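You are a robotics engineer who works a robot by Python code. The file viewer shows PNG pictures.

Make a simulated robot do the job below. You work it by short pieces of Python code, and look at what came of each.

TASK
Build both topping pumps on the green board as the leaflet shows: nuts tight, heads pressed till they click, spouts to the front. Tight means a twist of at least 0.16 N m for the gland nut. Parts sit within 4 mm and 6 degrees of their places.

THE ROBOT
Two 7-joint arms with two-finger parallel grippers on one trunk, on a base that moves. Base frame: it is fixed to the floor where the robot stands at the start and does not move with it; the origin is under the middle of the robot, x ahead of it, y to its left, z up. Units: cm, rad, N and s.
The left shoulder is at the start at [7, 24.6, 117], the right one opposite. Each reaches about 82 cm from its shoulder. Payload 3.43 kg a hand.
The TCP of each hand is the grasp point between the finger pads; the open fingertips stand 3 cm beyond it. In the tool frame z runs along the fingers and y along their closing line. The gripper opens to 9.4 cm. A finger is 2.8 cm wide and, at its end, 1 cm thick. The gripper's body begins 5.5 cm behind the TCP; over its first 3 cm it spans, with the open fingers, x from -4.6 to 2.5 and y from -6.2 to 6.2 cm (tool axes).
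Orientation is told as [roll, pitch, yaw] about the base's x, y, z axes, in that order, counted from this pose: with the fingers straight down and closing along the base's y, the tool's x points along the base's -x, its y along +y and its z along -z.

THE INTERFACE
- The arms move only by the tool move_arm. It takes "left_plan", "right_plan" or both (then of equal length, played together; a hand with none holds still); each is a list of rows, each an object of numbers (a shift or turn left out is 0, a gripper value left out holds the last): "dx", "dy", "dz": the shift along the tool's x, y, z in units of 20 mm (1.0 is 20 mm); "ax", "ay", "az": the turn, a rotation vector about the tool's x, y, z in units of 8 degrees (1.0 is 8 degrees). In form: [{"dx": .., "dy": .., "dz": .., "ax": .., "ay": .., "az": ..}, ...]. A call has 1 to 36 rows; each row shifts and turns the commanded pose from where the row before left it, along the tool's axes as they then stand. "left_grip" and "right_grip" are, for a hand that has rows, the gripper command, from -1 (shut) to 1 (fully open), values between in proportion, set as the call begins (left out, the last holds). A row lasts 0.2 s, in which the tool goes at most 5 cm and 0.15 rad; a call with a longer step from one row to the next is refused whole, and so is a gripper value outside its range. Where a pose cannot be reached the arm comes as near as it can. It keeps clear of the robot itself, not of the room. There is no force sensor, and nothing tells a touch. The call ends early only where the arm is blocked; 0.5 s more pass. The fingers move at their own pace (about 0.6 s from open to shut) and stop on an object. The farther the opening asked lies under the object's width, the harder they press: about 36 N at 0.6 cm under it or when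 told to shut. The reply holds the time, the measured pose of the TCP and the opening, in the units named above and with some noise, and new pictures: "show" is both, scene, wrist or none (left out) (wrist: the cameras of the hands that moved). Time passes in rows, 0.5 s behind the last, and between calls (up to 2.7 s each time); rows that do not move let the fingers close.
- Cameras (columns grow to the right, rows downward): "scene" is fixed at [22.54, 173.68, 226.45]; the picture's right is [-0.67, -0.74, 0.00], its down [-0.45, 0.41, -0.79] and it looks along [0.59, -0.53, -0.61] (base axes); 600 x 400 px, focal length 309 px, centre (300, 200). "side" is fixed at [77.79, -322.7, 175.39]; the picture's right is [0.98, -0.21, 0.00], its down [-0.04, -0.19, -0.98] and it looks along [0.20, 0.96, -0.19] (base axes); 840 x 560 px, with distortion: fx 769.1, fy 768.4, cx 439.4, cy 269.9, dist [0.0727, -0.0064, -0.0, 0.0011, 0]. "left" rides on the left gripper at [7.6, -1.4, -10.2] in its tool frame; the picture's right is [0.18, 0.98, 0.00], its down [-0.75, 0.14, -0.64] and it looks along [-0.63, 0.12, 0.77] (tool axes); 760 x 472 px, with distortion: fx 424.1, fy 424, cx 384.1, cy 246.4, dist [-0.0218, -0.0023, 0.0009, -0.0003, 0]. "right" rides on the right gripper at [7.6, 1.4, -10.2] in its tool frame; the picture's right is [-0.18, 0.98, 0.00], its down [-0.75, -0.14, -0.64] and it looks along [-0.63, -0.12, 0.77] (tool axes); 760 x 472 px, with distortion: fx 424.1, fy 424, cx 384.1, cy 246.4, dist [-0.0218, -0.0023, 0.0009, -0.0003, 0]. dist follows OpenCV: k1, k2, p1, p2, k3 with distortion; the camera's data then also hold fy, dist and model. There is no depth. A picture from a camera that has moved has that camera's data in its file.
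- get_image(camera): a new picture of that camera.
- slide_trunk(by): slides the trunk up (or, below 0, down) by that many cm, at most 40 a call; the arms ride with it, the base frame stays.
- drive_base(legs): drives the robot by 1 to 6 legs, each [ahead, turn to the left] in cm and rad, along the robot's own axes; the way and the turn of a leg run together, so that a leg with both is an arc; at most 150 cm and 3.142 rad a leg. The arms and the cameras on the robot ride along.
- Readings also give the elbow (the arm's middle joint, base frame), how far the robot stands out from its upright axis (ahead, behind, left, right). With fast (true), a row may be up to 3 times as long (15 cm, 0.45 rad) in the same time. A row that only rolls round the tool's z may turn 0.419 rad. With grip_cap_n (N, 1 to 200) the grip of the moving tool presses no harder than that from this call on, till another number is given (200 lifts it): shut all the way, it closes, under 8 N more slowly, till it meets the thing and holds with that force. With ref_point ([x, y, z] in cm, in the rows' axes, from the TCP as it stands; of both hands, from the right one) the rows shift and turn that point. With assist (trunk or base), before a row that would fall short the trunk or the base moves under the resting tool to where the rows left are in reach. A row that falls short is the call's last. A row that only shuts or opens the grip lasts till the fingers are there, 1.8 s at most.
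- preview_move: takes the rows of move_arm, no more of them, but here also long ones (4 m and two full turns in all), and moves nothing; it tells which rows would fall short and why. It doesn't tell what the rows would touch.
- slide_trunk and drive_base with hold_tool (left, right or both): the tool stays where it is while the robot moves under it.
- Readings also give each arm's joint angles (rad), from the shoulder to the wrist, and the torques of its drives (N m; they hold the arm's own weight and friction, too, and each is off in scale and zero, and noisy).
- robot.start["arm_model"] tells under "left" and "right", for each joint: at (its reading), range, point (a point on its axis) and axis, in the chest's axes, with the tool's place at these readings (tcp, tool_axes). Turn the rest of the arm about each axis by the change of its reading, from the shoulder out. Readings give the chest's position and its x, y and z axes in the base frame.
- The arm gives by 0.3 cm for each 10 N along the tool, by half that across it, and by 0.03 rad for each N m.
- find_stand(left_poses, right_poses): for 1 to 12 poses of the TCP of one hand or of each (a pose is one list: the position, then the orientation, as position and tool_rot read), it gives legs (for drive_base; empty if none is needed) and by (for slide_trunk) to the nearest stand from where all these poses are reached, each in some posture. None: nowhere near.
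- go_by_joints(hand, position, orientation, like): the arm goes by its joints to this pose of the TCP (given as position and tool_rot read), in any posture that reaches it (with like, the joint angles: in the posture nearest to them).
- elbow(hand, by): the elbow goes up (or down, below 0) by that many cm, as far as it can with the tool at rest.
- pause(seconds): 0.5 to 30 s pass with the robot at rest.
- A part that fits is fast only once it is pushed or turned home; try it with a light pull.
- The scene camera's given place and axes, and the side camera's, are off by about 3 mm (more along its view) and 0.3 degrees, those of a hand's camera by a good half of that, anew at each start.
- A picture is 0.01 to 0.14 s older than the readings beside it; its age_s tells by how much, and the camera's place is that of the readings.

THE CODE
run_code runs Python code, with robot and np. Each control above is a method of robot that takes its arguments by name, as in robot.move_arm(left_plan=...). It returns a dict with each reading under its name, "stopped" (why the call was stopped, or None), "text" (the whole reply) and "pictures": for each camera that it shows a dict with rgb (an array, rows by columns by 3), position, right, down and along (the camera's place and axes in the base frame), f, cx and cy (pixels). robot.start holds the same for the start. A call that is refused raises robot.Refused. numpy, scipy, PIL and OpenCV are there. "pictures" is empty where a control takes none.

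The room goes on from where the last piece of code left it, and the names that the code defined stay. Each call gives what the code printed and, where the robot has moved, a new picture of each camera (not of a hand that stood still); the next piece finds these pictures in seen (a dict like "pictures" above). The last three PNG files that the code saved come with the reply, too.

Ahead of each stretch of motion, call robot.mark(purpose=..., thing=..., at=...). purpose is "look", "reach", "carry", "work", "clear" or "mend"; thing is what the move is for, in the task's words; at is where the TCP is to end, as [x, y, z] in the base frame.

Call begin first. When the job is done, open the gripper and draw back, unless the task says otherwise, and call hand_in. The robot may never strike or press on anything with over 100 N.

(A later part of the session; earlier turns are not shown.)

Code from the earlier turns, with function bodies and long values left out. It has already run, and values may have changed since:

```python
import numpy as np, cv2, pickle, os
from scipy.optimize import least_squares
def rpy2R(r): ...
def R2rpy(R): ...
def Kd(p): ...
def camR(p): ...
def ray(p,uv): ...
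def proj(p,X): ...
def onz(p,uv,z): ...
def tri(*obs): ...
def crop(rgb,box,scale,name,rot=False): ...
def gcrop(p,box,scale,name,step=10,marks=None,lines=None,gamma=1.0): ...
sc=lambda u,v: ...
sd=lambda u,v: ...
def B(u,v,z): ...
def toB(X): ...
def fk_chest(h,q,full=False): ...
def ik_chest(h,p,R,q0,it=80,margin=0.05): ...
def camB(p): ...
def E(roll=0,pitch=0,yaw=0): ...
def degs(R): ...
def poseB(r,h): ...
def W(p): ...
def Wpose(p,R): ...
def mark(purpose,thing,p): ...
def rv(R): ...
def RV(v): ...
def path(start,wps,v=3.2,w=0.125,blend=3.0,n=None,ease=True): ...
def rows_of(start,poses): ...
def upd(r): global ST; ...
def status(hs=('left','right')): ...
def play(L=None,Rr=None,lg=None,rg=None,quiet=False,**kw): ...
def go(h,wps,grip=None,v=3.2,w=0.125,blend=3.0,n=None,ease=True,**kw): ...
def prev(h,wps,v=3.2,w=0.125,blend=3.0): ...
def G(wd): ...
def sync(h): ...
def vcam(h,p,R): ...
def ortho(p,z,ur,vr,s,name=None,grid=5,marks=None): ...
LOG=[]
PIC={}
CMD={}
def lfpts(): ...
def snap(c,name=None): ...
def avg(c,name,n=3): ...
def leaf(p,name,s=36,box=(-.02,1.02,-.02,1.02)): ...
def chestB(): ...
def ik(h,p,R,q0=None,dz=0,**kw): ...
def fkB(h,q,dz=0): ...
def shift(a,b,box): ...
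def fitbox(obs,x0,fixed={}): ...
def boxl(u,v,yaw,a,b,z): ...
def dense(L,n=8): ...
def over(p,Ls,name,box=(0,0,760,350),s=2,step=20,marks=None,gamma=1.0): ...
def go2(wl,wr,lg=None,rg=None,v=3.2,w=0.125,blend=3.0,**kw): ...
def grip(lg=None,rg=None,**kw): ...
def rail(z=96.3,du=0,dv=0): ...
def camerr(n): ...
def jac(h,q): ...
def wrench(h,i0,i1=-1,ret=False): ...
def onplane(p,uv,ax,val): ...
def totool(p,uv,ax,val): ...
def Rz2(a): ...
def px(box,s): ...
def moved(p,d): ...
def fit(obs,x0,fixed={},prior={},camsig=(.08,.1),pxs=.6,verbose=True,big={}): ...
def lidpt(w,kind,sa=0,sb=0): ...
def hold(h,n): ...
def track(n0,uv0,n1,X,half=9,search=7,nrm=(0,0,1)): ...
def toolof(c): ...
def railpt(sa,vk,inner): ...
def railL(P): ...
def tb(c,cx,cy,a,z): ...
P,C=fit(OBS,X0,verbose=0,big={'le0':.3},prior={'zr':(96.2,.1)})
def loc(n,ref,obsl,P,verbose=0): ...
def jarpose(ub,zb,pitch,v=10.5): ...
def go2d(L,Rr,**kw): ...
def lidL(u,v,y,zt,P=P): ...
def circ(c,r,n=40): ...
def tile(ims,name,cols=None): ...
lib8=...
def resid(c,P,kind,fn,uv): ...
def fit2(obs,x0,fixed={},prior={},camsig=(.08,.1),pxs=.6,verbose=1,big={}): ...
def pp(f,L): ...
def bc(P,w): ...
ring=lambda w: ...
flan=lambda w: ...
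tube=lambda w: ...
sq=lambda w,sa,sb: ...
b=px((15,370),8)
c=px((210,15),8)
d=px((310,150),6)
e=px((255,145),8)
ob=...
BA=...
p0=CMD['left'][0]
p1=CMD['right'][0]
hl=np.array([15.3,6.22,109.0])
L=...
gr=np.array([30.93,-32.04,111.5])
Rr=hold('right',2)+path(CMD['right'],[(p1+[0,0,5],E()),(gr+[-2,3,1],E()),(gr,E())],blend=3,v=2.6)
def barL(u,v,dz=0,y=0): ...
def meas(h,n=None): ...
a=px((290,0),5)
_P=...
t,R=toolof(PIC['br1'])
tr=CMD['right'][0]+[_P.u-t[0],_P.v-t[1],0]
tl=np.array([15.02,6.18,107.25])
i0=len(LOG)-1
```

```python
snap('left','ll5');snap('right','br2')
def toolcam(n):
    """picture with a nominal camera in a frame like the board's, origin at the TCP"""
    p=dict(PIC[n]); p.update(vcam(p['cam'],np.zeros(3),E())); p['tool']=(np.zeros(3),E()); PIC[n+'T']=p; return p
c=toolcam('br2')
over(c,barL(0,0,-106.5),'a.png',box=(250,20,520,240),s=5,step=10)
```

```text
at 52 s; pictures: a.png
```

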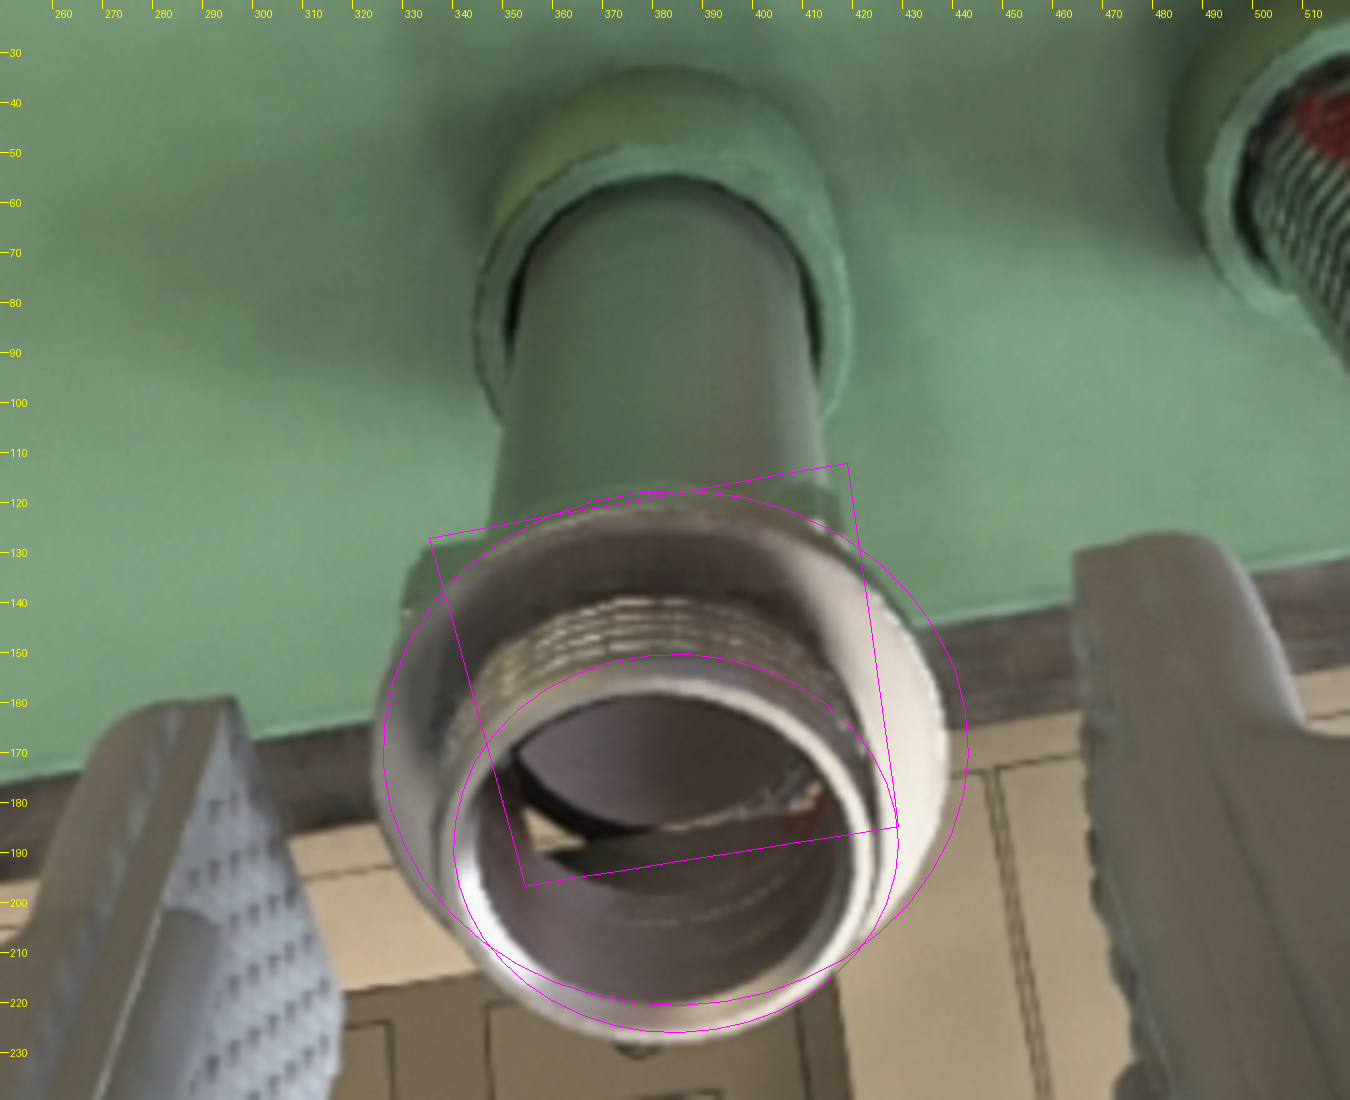

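```python
print(totool(PIC['br2'],np.array([(296.5,159),(464,130)]),2,3.0))
i0=len(LOG)-1
mark("reach","barrel of the strawberry pump",tr)
tr=tr+[.17,-.05,-.1]
play(path(CMD['left'],[(np.array([15.05,6.18,106.65]),E(0,0,.3))],n=4),[(tr,E())]*4,rg=-1); wrench('left',i0);wrench('right',i0)
snap('left','ll6');snap('right','br3')
over(toolcam('br3'),barL(0,0,-106.5),'a.png',box=(280,20,490,240),s=4,step=10)
```

```text
[[ 1.197 -2.884  3.   ]
 [ 1.2    2.895  3.   ]]
left p [ 15.19   6.18 107.14] rpy [-0.1  0.1  0.1] w 4.21 err [0.14 0.   0.49] [-0.1  0.1 -0.2] 
   q [2.649, -0.178, 0.408, 1.59, 0.284, -1.215, 0.792] tq [11.05, 4.05, 0.29, -3.55, -0.09, -0.26, -0.08]
right p [ 30.96 -32.04 106.52] rpy [ 0.3 -0.1  0. ] w 3.05 err [-0.12  0.22  0.07] [ 0.3 -0.1  0. ] 
   q [2.133, 0.358, 0.412, 0.841, -0.045, -1.651, 0.555] tq [13.14, -0.34, 2.4, -6.7, -0.17, -0.2, 0.01]
left dtq [-3.87 -1.03 -0.78  4.54 -0.09 -0.21 -0.11] F [ 4.  -3.8 10.3] M [0.6  0.59 0.1 ]
right dtq [-1.23  0.55 -0.58  1.   -0.24 -0.13  0.02] F [1.4 0.4 2.5] M [0.15 0.22 0.02]
at 53 s; pictures: scene, right, side, a.png
```

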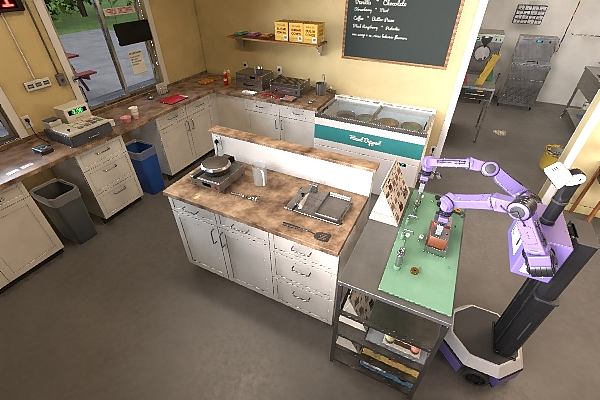

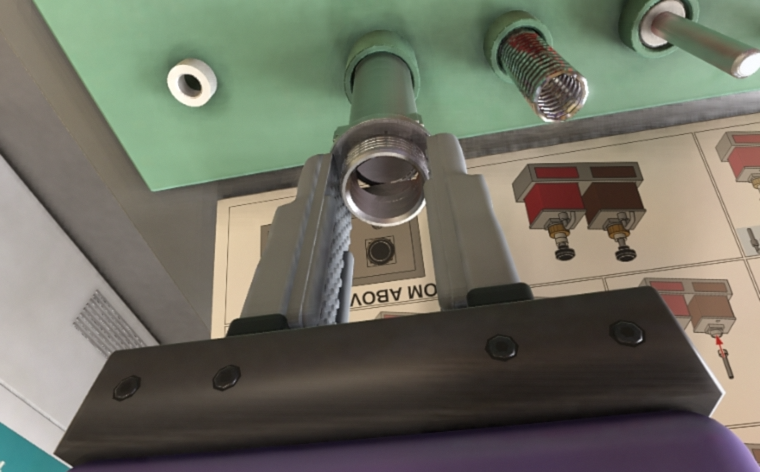

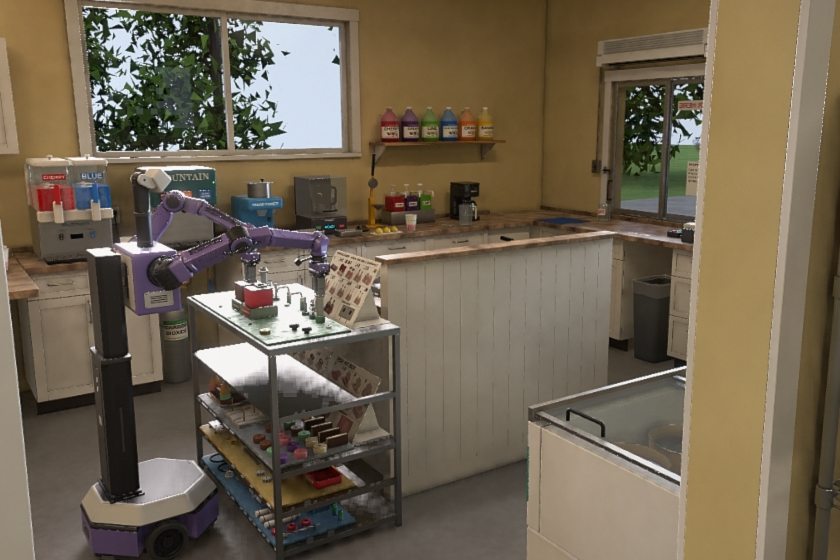

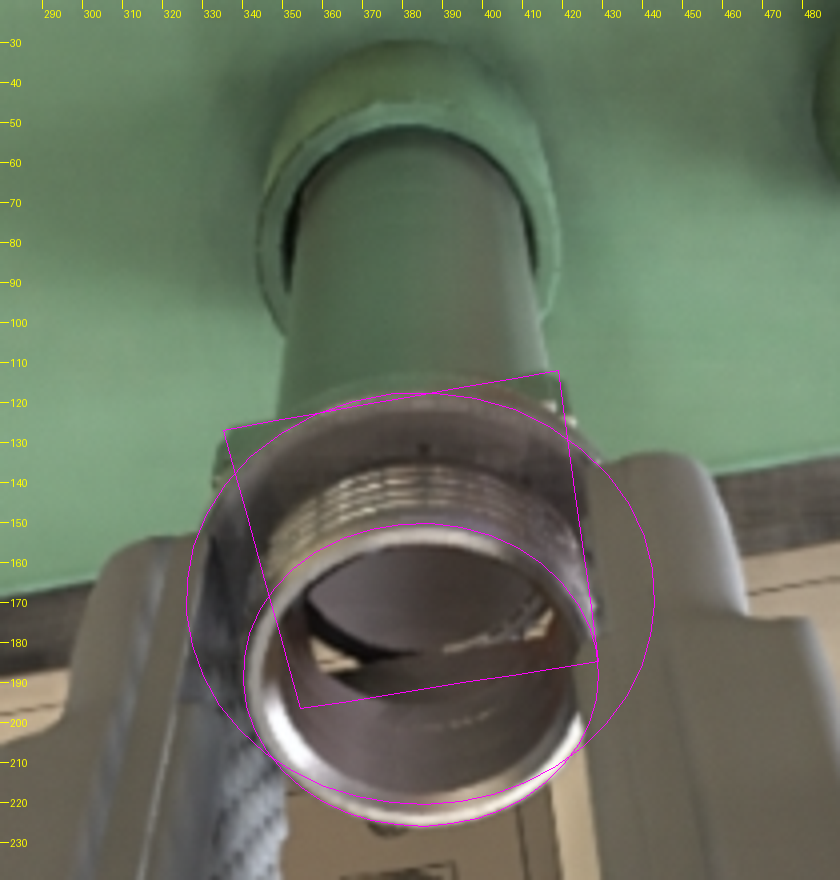

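```python
p0=CMD['left'][0]; p1=CMD['right'][0]
gl=np.array([30.75,31.8,111.5]);hr=np.array([15.2,-6.55,120.9])
L=hold('left',2)+path(CMD['left'],[(p0+[0,0,5],E()),(gl+[-2,-3,1],E()),(gl,E())],blend=3,v=2.6)
Rr=path(CMD['right'],[(p1+[0,0,6],E()),(np.array([21,-24,122]),E()),(hr+[0,0,1.2],E()),(hr,E())],blend=[2,4,1.2],v=2.5)
print(len(L),len(Rr))
print(robot.preview_move(left_plan=rows_of(CMD['left'],L))['text'],robot.preview_move(right_plan=rows_of(CMD['right'],Rr))['text'])
mark("carry","barrel of the strawberry pump",hr)
play(L,Rr,lg=G(5.6))
snap('left','bl1');snap('right','br4'); meas('left','bl1');meas('right','br4')
t,R=toolof(PIC['br4'])
over(PIC['br4'],lidL(13.97,-6.5,0,103.85)+lidL(14.0,6.25,0,103.85)+[circ(t+R@[0,0,15.15],1.5)],'a.png',box=(280,0,680,130),s=3.8,step=10,gamma=.8)
over(PIC['bl1'],barL(30.88,31.85)+[circ((30.88,31.85,94.2),2.03)],'b.png',box=(300,0,470,180),s=4)
```

```text
18 19
every row is in reach every row is in reach
left p [ 30.81  31.74 111.58] rpy [-0.1  0.1  0.1] w 5.66 err [ 0.06 -0.06  0.08] [-0.1  0.1  0.1] 
   q [2.183, 0.171, 0.173, 0.726, 0.311, -1.775, 0.527] tq [20.82, -2.46, 1.7, -8.03, -0.09, -0.03, 0.02]
right p [ 15.1   -6.76 120.7 ] rpy [-0.1  0.1 -0. ] w 3.05 err [-0.1  -0.21 -0.2 ] [-0.1  0.1 -0. ] 
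   q [2.714, 0.108, 0.616, 1.436, 0.183, -1.693, 1.126] tq [10.87, 3.35, 2.53, -8.58, 0.04, 0.03, 0.02]
left read [ 0.06  -0.058  0.08 ] fk [ 0.074 -0.087  0.005] cam [-0.093 -0.088  0.117]
right read [-0.1   -0.209 -0.2  ] fk [-0.029 -0.221 -0.106] cam [-0.022  0.005 -0.119]
at 58 s; pictures: scene, right, left, side, a.png, b.png
```

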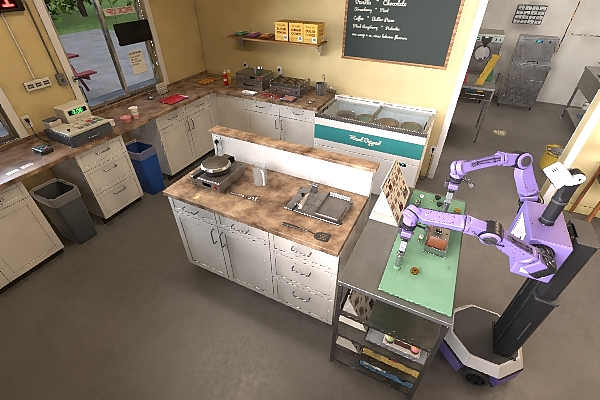

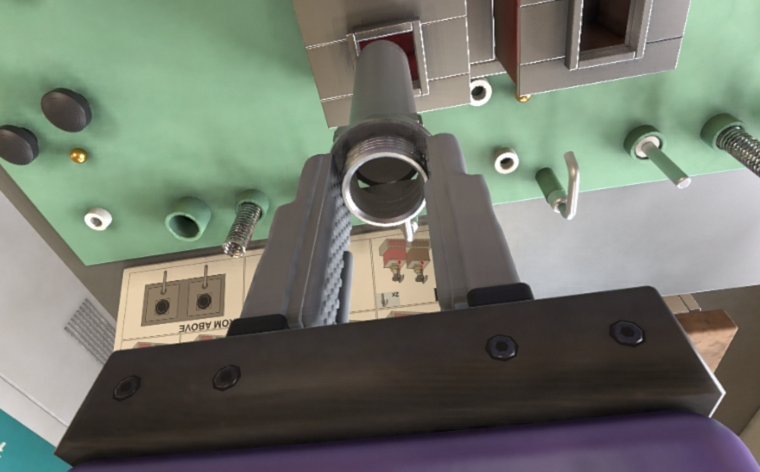

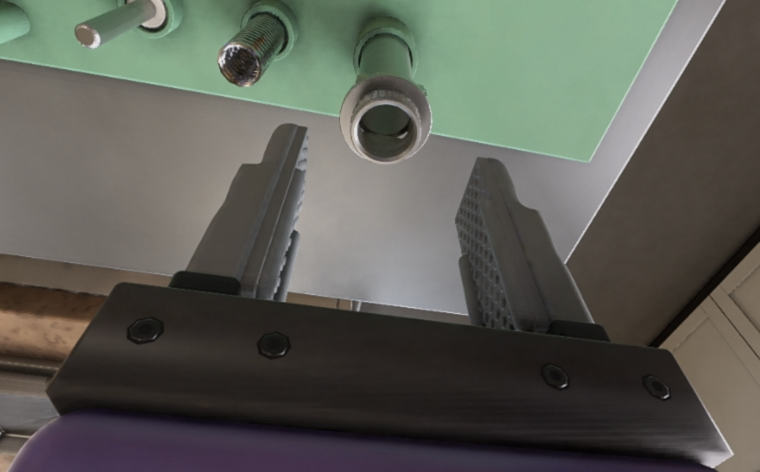

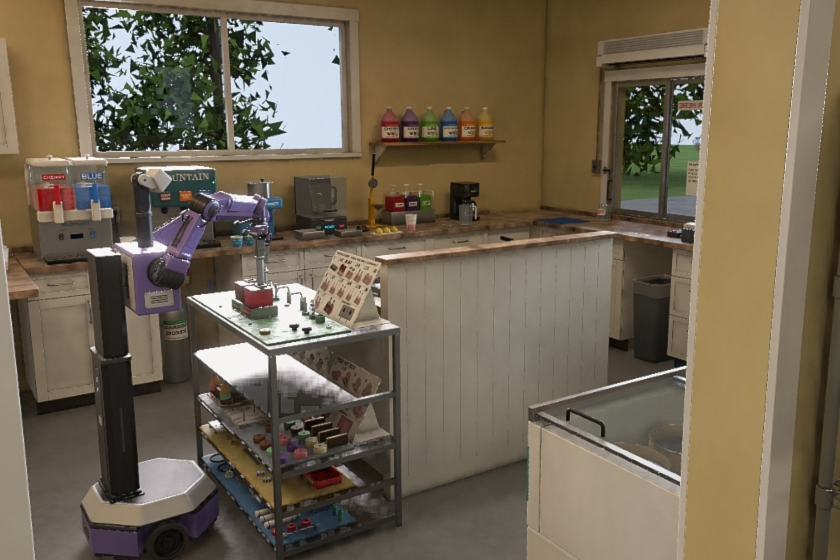

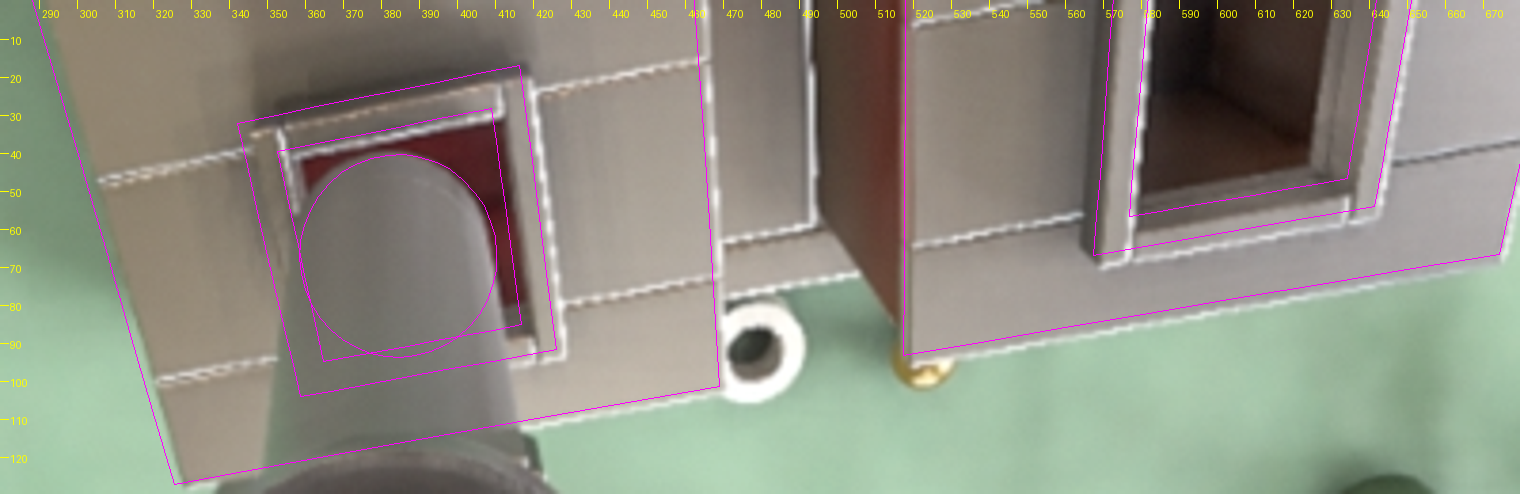

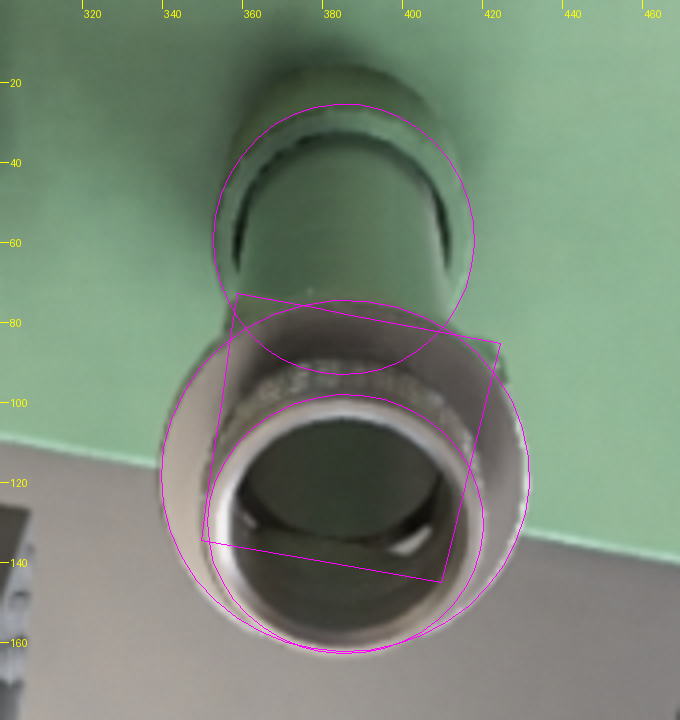

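```python
lib9=r'''
def relocate(n0,feats,n1,verbose=0,thr=.8,half=9,search=9):
    """feats: list of (uv in n0, 3D point). Returns the camera of n1 tied to the camera of n0."""
    o=[]
    for uv,X in feats:
        c=proj(PIC[n1],X)
        if min(c[0],c[1])<4 or c[0]>755: continue
        q,s=track(n0,np.array(uv,float),n1,X,half=half,search=search)
        if s>thr: o.append((n1,'pt',(lambda X:(lambda P:X))(np.array(X,float)),q))
    if verbose: print('tracked',len(o),'of',len(feats))
    if len(o)==0: return None
    _,C=fit2(o,{},camsig=(.2,.12),verbose=verbose); return C[n1]
def feats_on(n,uvs,z): return [(np.array(uv,float),onz(PIC[n],np.array(uv,float),z)) for uv in uvs]
def intool(c,X): t,R=toolof(c); return (np.array(X,float)-t)@R
def fromtool(c,x): t,R=toolof(c); return t+R@np.array(x,float)
'''
open('lib9.py','w').write(lib9); exec(lib9)
a=px((280,0),3.8)
def holefit(n,inner,outer,z=104.85):
    o=[(n,'pt',(lambda sa,sb,S:lambda P:np.array([P.u,P.v,z])+Rz2(P.y)@[sa*S/2,sb*S/2,0])(sa,sb,S),uv) for L,S in((inner,3.27),(outer,4.26)) for sa,sb,uv in L]
    Q,_=fit2(o,dict(u=15,v=0,y=0),camsig=None); return np.array([Q.u,Q.v,z]),Q.y
H,hy=holefit('br4',[(-1,-1,a(291,161)),(-1,1,a(505,119)),(1,1,a(534,339))],[(-1,-1,a(250,132)),(-1,1,a(532,75)),(1,1,a(567,359))])
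t,R=toolof(PIC['br4']); zb=t[2]-15.15
Q,_=fit2([('br4','circ',lambda P:((P.u,P.v,zb),1.48),pp(a,[(300,220),(338,168),(390,151),(440,168),(480,225)])),('br4','cyl',lambda P:((P.u,P.v,zb),1.48),pp(a,[(296,250),(489,270)]))],dict(u=15.2,v=-6.5),camsig=None)
tip=intool(PIC['br4'],[Q.u,Q.v,zb]); print(tip,degs(R),zb)
F=feats_on('br4',[a(250,132),a(532,75),a(567,359),a(1100,268),a(1352,197)],104.85)+feats_on('br4',[a(100,183),a(708,60),a(157,382),a(718,275),a(910,243),a(910,365)],103.85)
d=H-[Q.u,Q.v,zb]; print(d)
tr=CMD['right'][0]+[d[0],d[1],d[2]+.3]
tl=CMD['left'][0]+[.2,.02,0]; tl[2]=106.45
i0=len(LOG)-1
mark("carry","barrel of the strawberry pump",[tr[0],tr[1],108])
play(path(CMD['left'],[(tl,E())],n=6),path(CMD['right'],[(tr,E())],n=3))
snap('left','bl2');snap('right','br5')
c=relocate('br4',F,'br5',1); print('tip-hole',fromtool(c,tip)-H,degs(toolof(c)[1]))
over(toolcam('bl2'),barL(0,.12,-106.5),'a.png',box=(280,20,490,240),s=4,step=10)
```

```text
u=15.34(0.01) v=-6.34(0.02) y=-0.27(0.33)
max res px [0.2 0.1 1.1 0.2 0.5 0.1]
u=15.13(0.02) v=-6.70(0.02)
max res px [0.8 1. ]
[ 0.06  -0.116 15.15 ] [-0.159 -0.055 -0.048] 105.63121045732545
[ 0.207  0.362 -0.781]
left p [ 31.03  31.65 106.41] rpy [-0.1  0.1  0.1] w 5.66 err [ 0.08 -0.17 -0.04] [-0.1  0.1  0.1] 
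   q [2.133, 0.173, 0.154, 0.791, 0.257, -1.621, 0.461] tq [21.01, -2.38, 2.03, -8.18, -0.05, -0.01, -0.06]
right p [ 15.45  -6.12 120.35] rpy [-0.1  0.1 -0. ] w 3.05 err [ 0.04  0.07 -0.07] [-0.1  0.1 -0. ] 
   q [2.7, 0.094, 0.618, 1.424, 0.182, -1.684, 1.124] tq [10.73, 3.18, 2.54, -8.83, 0.01, 0.0, 0.02]
tracked 10 of 11

max res px [0.2 0.1 0.3 0.3 0.4 0.1 0.  0.4 0.1 1.5]
tip-hole [0.062 0.181 0.342] [-0.096 -0.057 -0.067]
at 59 s; pictures: scene, right, left, side, a.png
```

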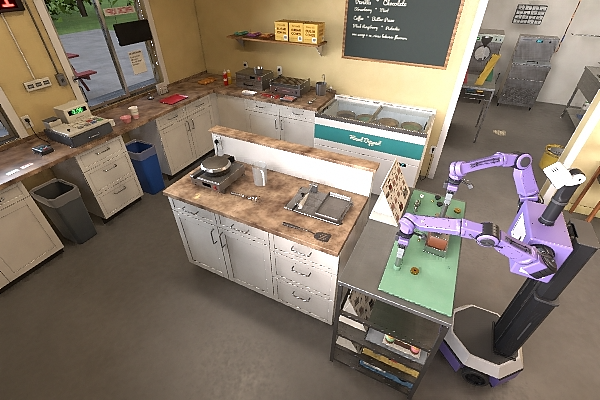

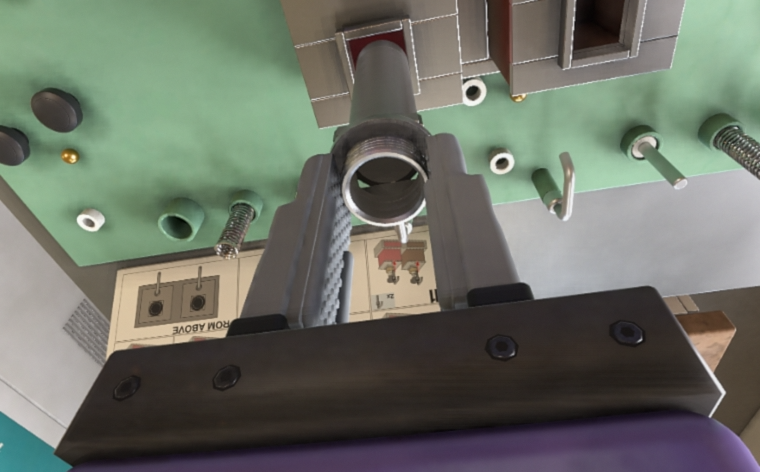

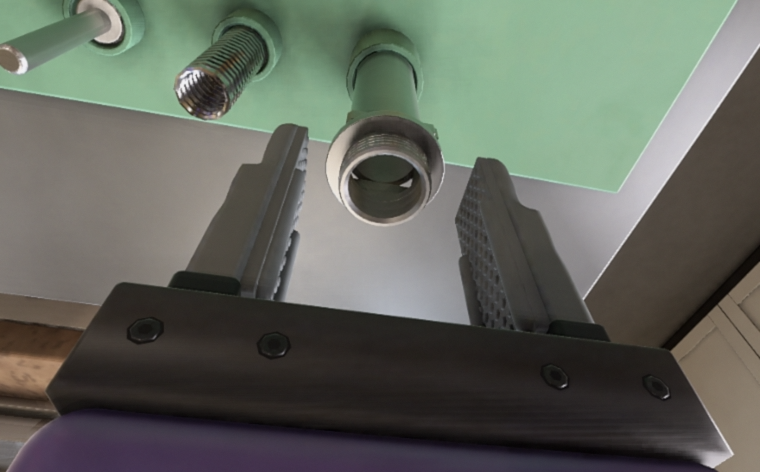

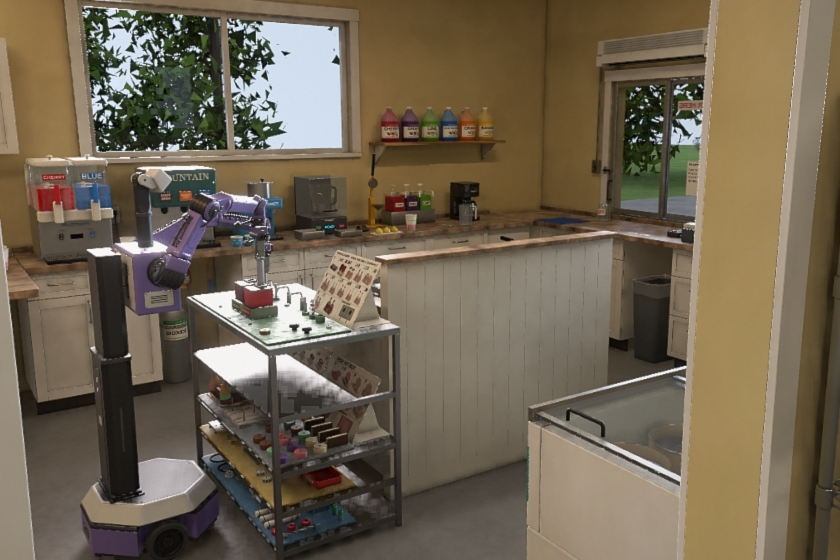

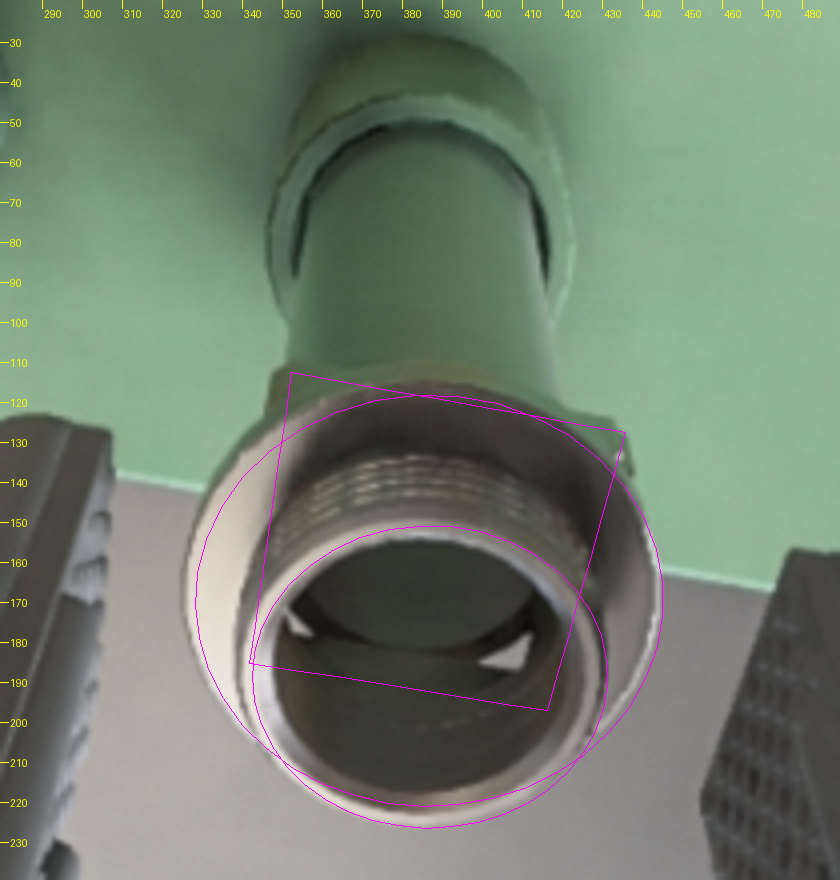

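```python
def settle(ps,k=2): return ps+[ps[-1]]*k
tr=CMD['right'][0]+[-.06,-.18,-.2]; tl=CMD['left'][0]+[-.1,0,.17]
i0=len(LOG)-1
play([(tl,E())],settle([(tr,E())],1),quiet=True)
snap('right','br6'); c=relocate('br4',F,'br6'); e=fromtool(c,tip)-H; print('tip-hole',e)
if np.abs(e[:2]).max()<.11:
    tr=tr+[-e[0]*.5,-e[1]*.5,-.6]
    play(hold('left',4),path(CMD['right'],[(tr,E())],n=4),lg=-1); wrench('right',i0); wrench('left',i0)
    snap('right','br7'); c=relocate('br4',F,'br7'); print('tip-hole',fromtool(c,tip)-H, shift(PIC['br6'],PIC['br7'],(350,150,420,225)))
```

```text
tip-hole [0.012 0.031 0.198]
left p [ 31.12  31.9  106.54] rpy [-0.1  0.4  0.2] w 3.06 err [ 0.27  0.08 -0.08] [-0.1  0.4  0.2] 
   q [2.136, 0.173, 0.154, 0.791, 0.258, -1.627, 0.463] tq [20.82, -2.12, 1.51, -7.87, -0.07, 0.1, -0.07]
right p [ 15.41  -6.19 119.68] rpy [-0.1  0.2 -0. ] w 3.05 err [0.07 0.19 0.06] [-0.1  0.2 -0. ] 
   q [2.693, 0.096, 0.613, 1.438, 0.169, -1.662, 1.115] tq [10.3, 3.16, 2.53, -8.68, -0.08, 0.11, -0.01]
right dtq [-0.43 -0.02 -0.01  0.15 -0.09  0.11 -0.03] F [-0.5 -0.3  1. ] M [-0.    0.11 -0.03]
left dtq [-0.19  0.26 -0.52  0.31 -0.02  0.11 -0.01] F [ 0.3 -1.   1. ] M [0.15 0.21 0.  ]
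tip-hole [ 0.106  0.052 -0.296] [-0.069  0.028]
at 61 s; pictures: scene, right, left, side
```

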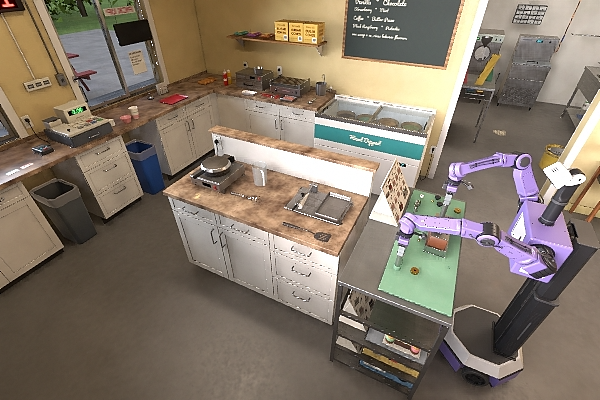

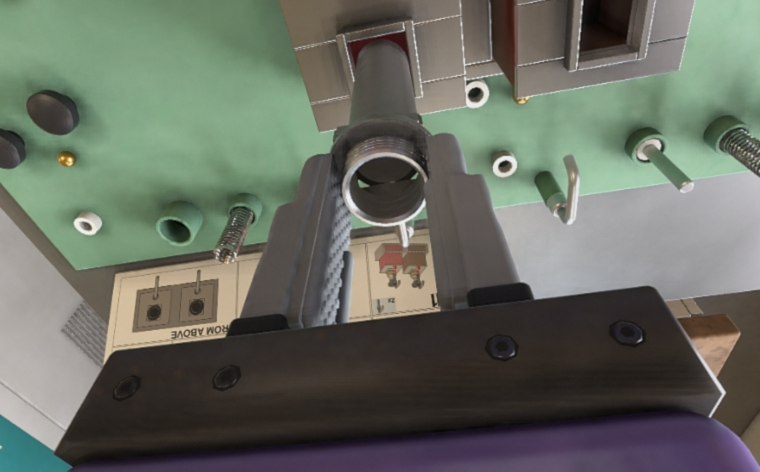

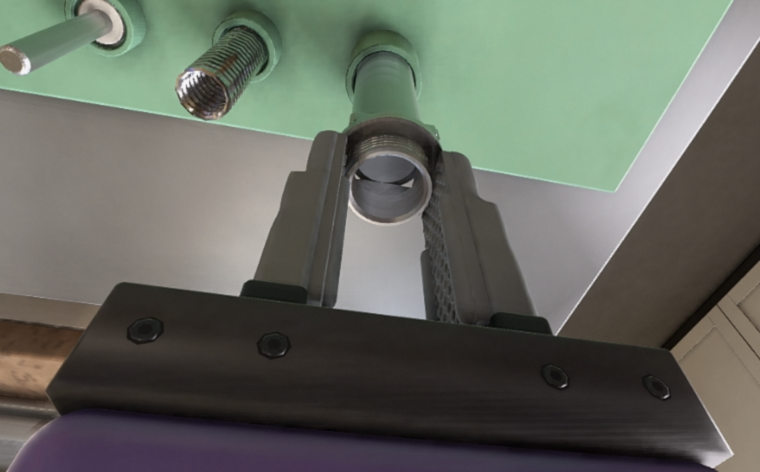

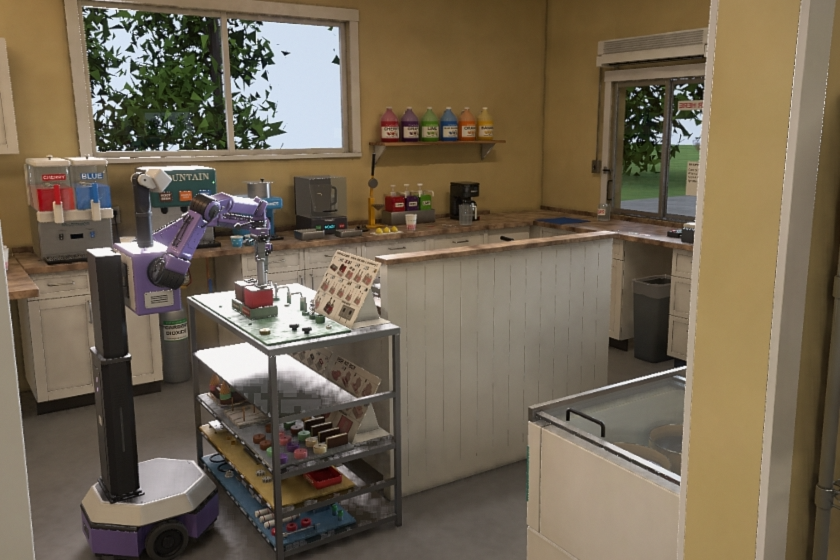

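```python
i0=len(LOG)-1
p=CMD['right'][0]
go('right',[(p+[-.05,-.02,-.8],E())],n=3,quiet=True); w=wrench('right',i0,ret=True); print(poseB(ST,'right')[0]-CMD['right'][0])
if w[2]<5:
    go('right',[(np.array([p[0]-.13,p[1]-.15,109.5]),E())],v=2); wrench('right',i0)
    snap('right','br8'); t,R=toolof(PIC['br8'])
    over(PIC['br8'],lidL(14.1,-6.38,0,103.85)+barL(t[0],t[1],t[2]-106.5),'a.png',box=(280,70,490,240),s=5,step=10)
```

```text
right dtq [-0.06  0.28  0.    0.22  0.07 -0.02 -0.01] F [0.7 0.5 0.2] M [-0.12  0.04 -0.01]
[-0.033  0.044  0.051]
right p [ 15.2   -6.49 109.47] rpy [-0.1  0.1 -0. ] w 3.05 err [-0.01  0.05 -0.03] [-0.1  0.1 -0. ] 
   q [2.601, 0.094, 0.571, 1.627, -0.024, -1.321, 1.031] tq [10.88, 2.69, 2.92, -8.24, 0.0, 0.06, 0.01]
right dtq [ 0.58 -0.47  0.39  0.44  0.08 -0.05  0.02] F [ 2.  -0.3 -0.5] M [0.08 0.25 0.02]
at 64 s; pictures: scene, right, side, a.png
```

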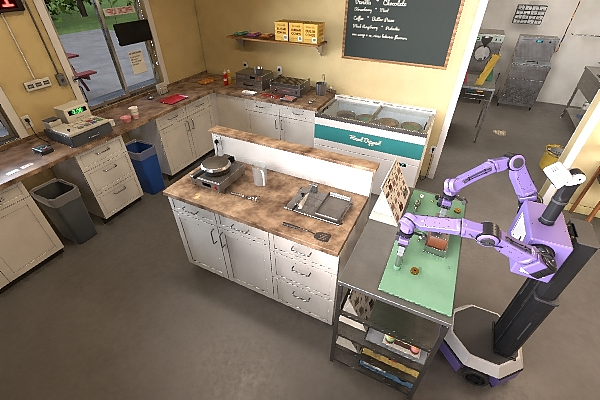

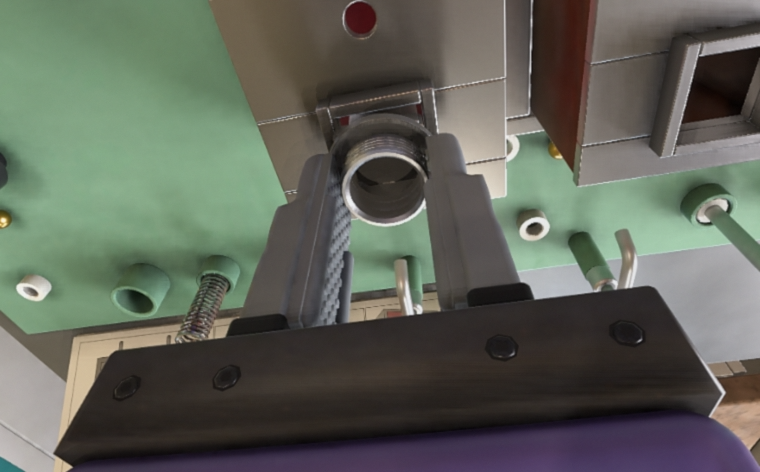

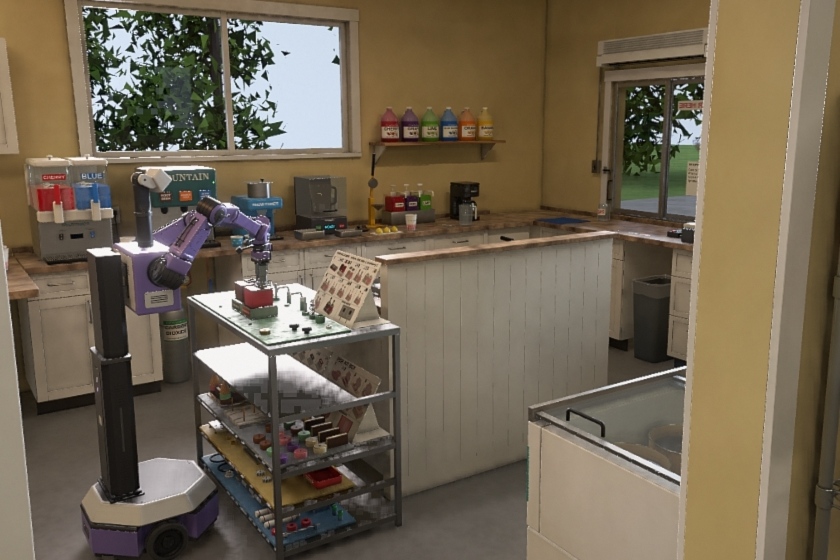

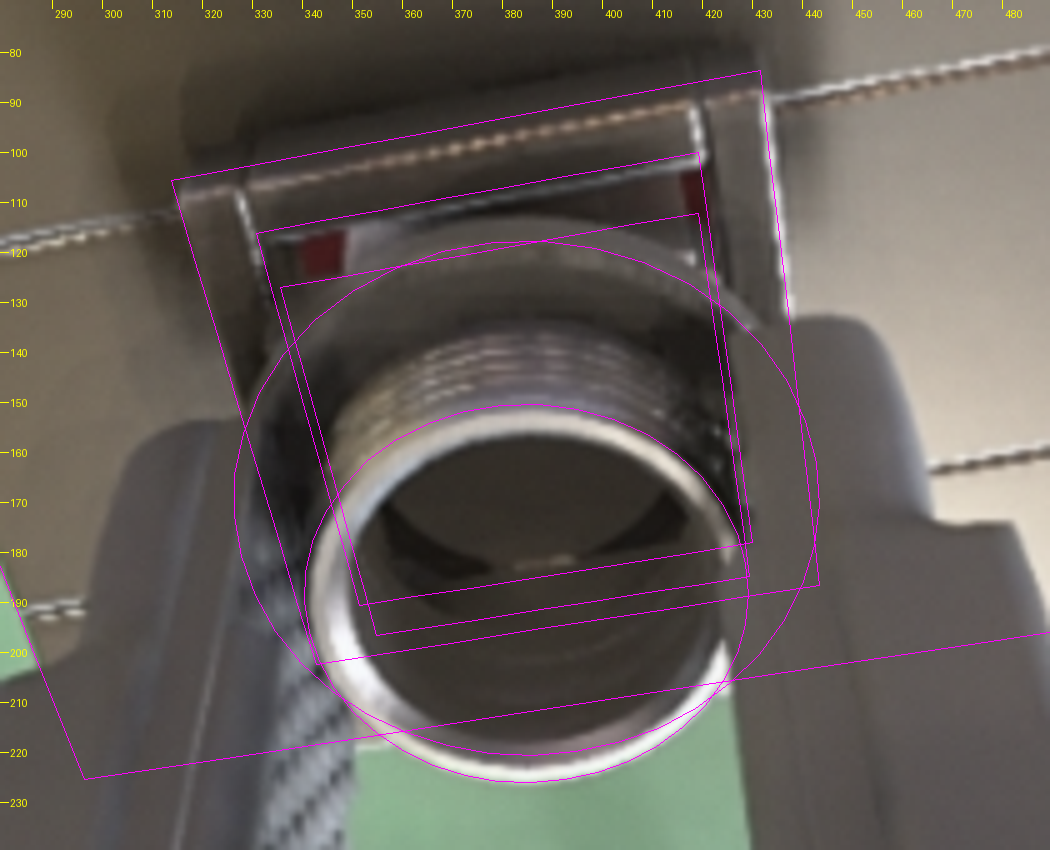

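```python
i0=len(LOG)-1
p=CMD['right'][0]
go('right',[(np.array([p[0]+.04,p[1],108.15]),E())],n=5); wrench('right',i0)
snap('right','br9')
print(shift(PIC['br8'],PIC['br9'],(350,150,420,225)))
tile([gcrop(PIC['br4'],(485,135,595,235),7,None),gcrop(PIC['le1'],(20,75,130,175),7,None),gcrop(PIC['le0'],(280,225,390,325),7,None),gcrop(PIC['br8'],(540,215,650,315),7,None)],'a.png',2)
```

```text
right p [ 15.32  -6.46 108.54] rpy [ 0.2 -0.2 -0. ] w 3.05 err [0.07 0.08 0.39] [ 0.2 -0.2 -0. ] 
   q [2.59, 0.089, 0.564, 1.641, -0.042, -1.283, 1.021] tq [8.4, 2.51, 2.49, -5.94, 0.18, 0.12, -0.01]
right dtq [-2.48 -0.18 -0.43  2.3   0.18  0.06 -0.02] F [2.2 0.7 5.8] M [-0.32  0.27 -0.02]
[0.002 0.108]
at 65 s; pictures: scene, right, side, a.png
```

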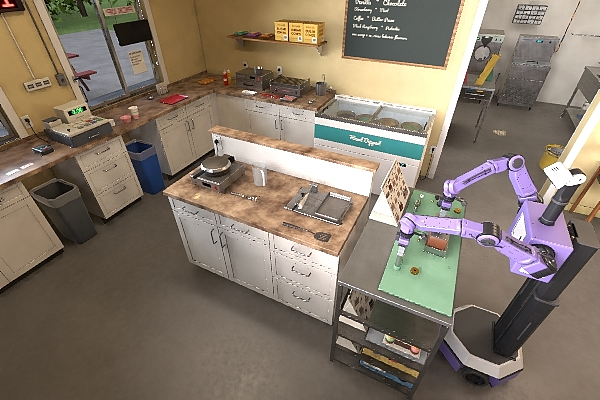

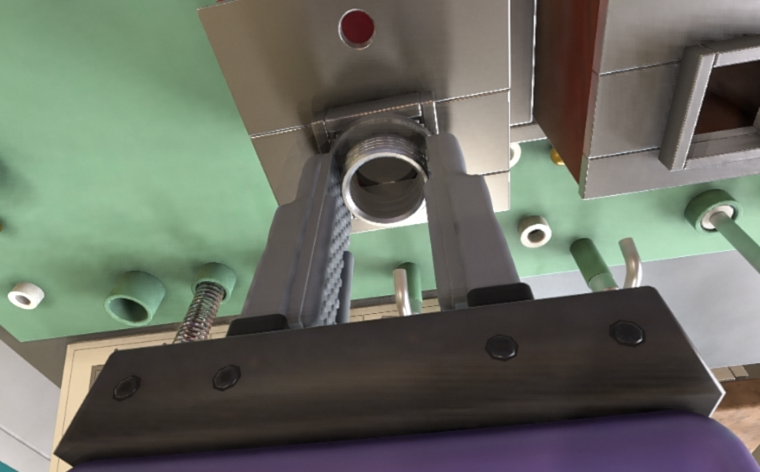

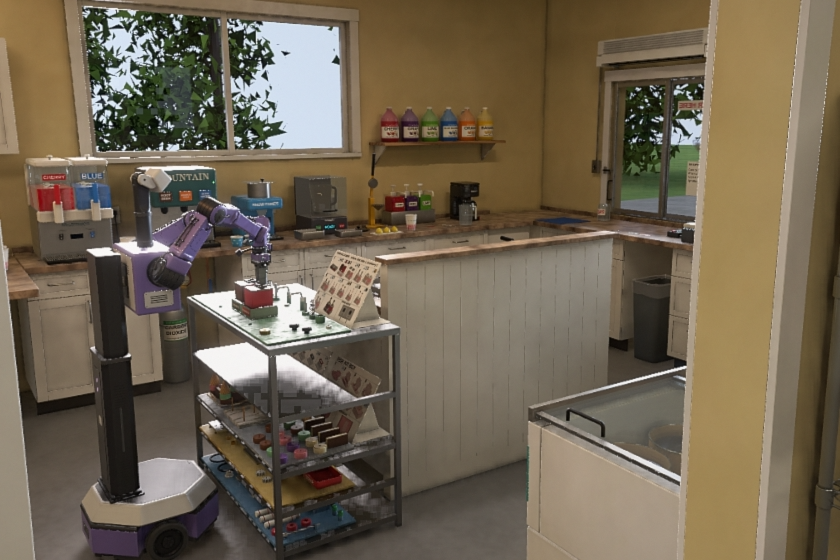

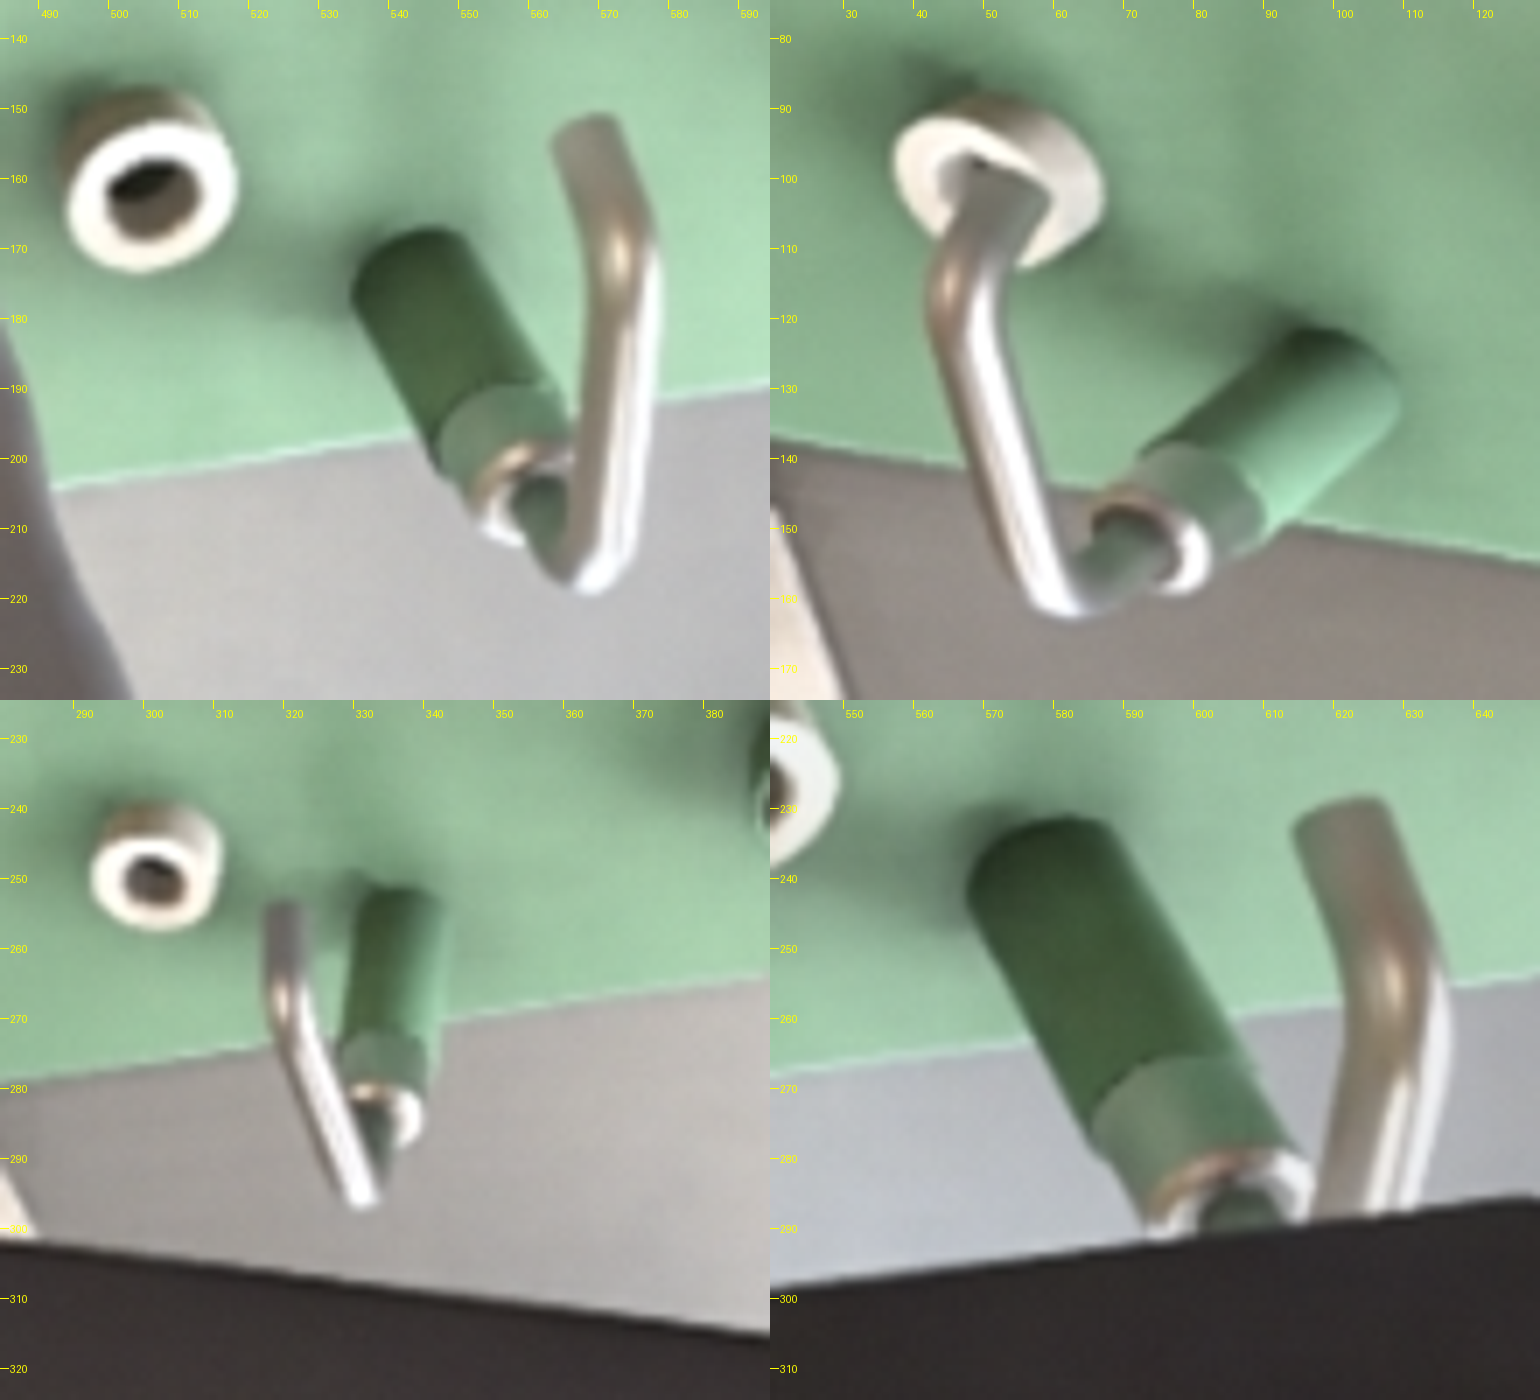

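```python
a=px((485,135),7);b=px((20,75),7);c=px((280,225),7)
PIC['le0c']=moved(PIC['le0'],np.array([-.15,.08,.04,.07,0,0]))
for n,A,B_,C_ in[('nozzle',(588,138),(238,190),(288,215)),('bend1',(625,255),(195,290),(287,300)),('bend2',(600,560),(295,585),(360,485)),('sleevetop',(535,492),(380,543),(385,415)),('holdertop',(500,435),(432,495),(388,368)),('holderbot',(412,280),(565,385),(400,220)),('collar2',(153,196),(198,185),(155,182))]:
    print(n,*tri((PIC['br4'],a(*A)),(PIC['le1'],b(*B_)),(PIC['le0c'],c(*C_))))
print('ballR',*tri((PIC['br4'],(78.5,156)),(PIC['jr'],(216.7,132.7)),(PIC['jr2'],(187,215)),(PIC['ri1'],(135.5,269))))
print('ballL',*tri((PIC['ll1'],(717,226.5)),(PIC['le1'],(49.5,38.5)),(PIC['le0c'],(297.3,207.7)),(PIC['ri1'],(514.6,229.3))))
print('collar1',*tri((PIC['ll1'],(709,275)),(PIC['br4'],(478,91.5)),(PIC['le0c'],(264.5,208))))
print('collar3',*tri((PIC['br1'],(215.5,60)),(PIC['br4'],(95,220)),(PIC['jr2'],(233,313.5))))
tile([gcrop(PIC['jr2'],(160,190,270,330),5,None),gcrop(PIC['br2'],(480,0,760,140),5,None)],'a.png',1)
gcrop(snap('side'),(235,235,310,320),10,'b.png')
```

```text
nozzle [27.53   7.351 97.728] [array([ 0.1, -0.8]), array([0.4, 1. ]), array([-0.5,  0.1])]
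bend1 [28.335  7.356 99.184] [array([-0.2, -1. ]), array([-0.1,  0.7]), array([0.2, 0.5])]
bend2 [32.946  7.442 99.25 ] [array([-0.2, -1. ]), array([-0.7,  1.3]), array([ 0.4, -0.2])]
sleevetop [33.469  7.403 96.943] [array([ 0.3, -0.7]), array([0.6, 1. ]), array([-0.8,  0.1])]
holdertop [33.464  7.362 95.512] [array([ 0.3, -0.7]), array([0.1, 1.6]), array([-0.6, -0.5])]
holderbot [33.437  7.298 91.276] [array([-0. , -0.4]), array([0.3, 0.3]), array([-0.2,  0.4])]
collar2 [30.344  3.115 92.652] [array([ 0.2, -1.3]), array([0.6, 1.7]), array([-0.7,  0.2])]
ballR [ 21.803 -40.031  91.891] [array([-0.9, -1.3]), array([0.7, 0.4]), array([1.2, 0.5]), array([-0.7,  0.2])]
ballL [23.54   4.712 92.134] [array([-1. , -0.5]), array([-0.6,  0.6]), array([-0.4, -0.3]), array([0.4, 0.5])]
collar1 [22.759  0.638 92.388] [array([-0.3, -0. ]), array([-0.2, -0.3]), array([0.3, 0.6])]
collar3 [ 29.487 -43.061  92.294] [array([-0.3, -0.2]), array([-0.5,  0.3]), array([ 0.7, -0.4])]
at 65 s; pictures: a.png, b.png
```

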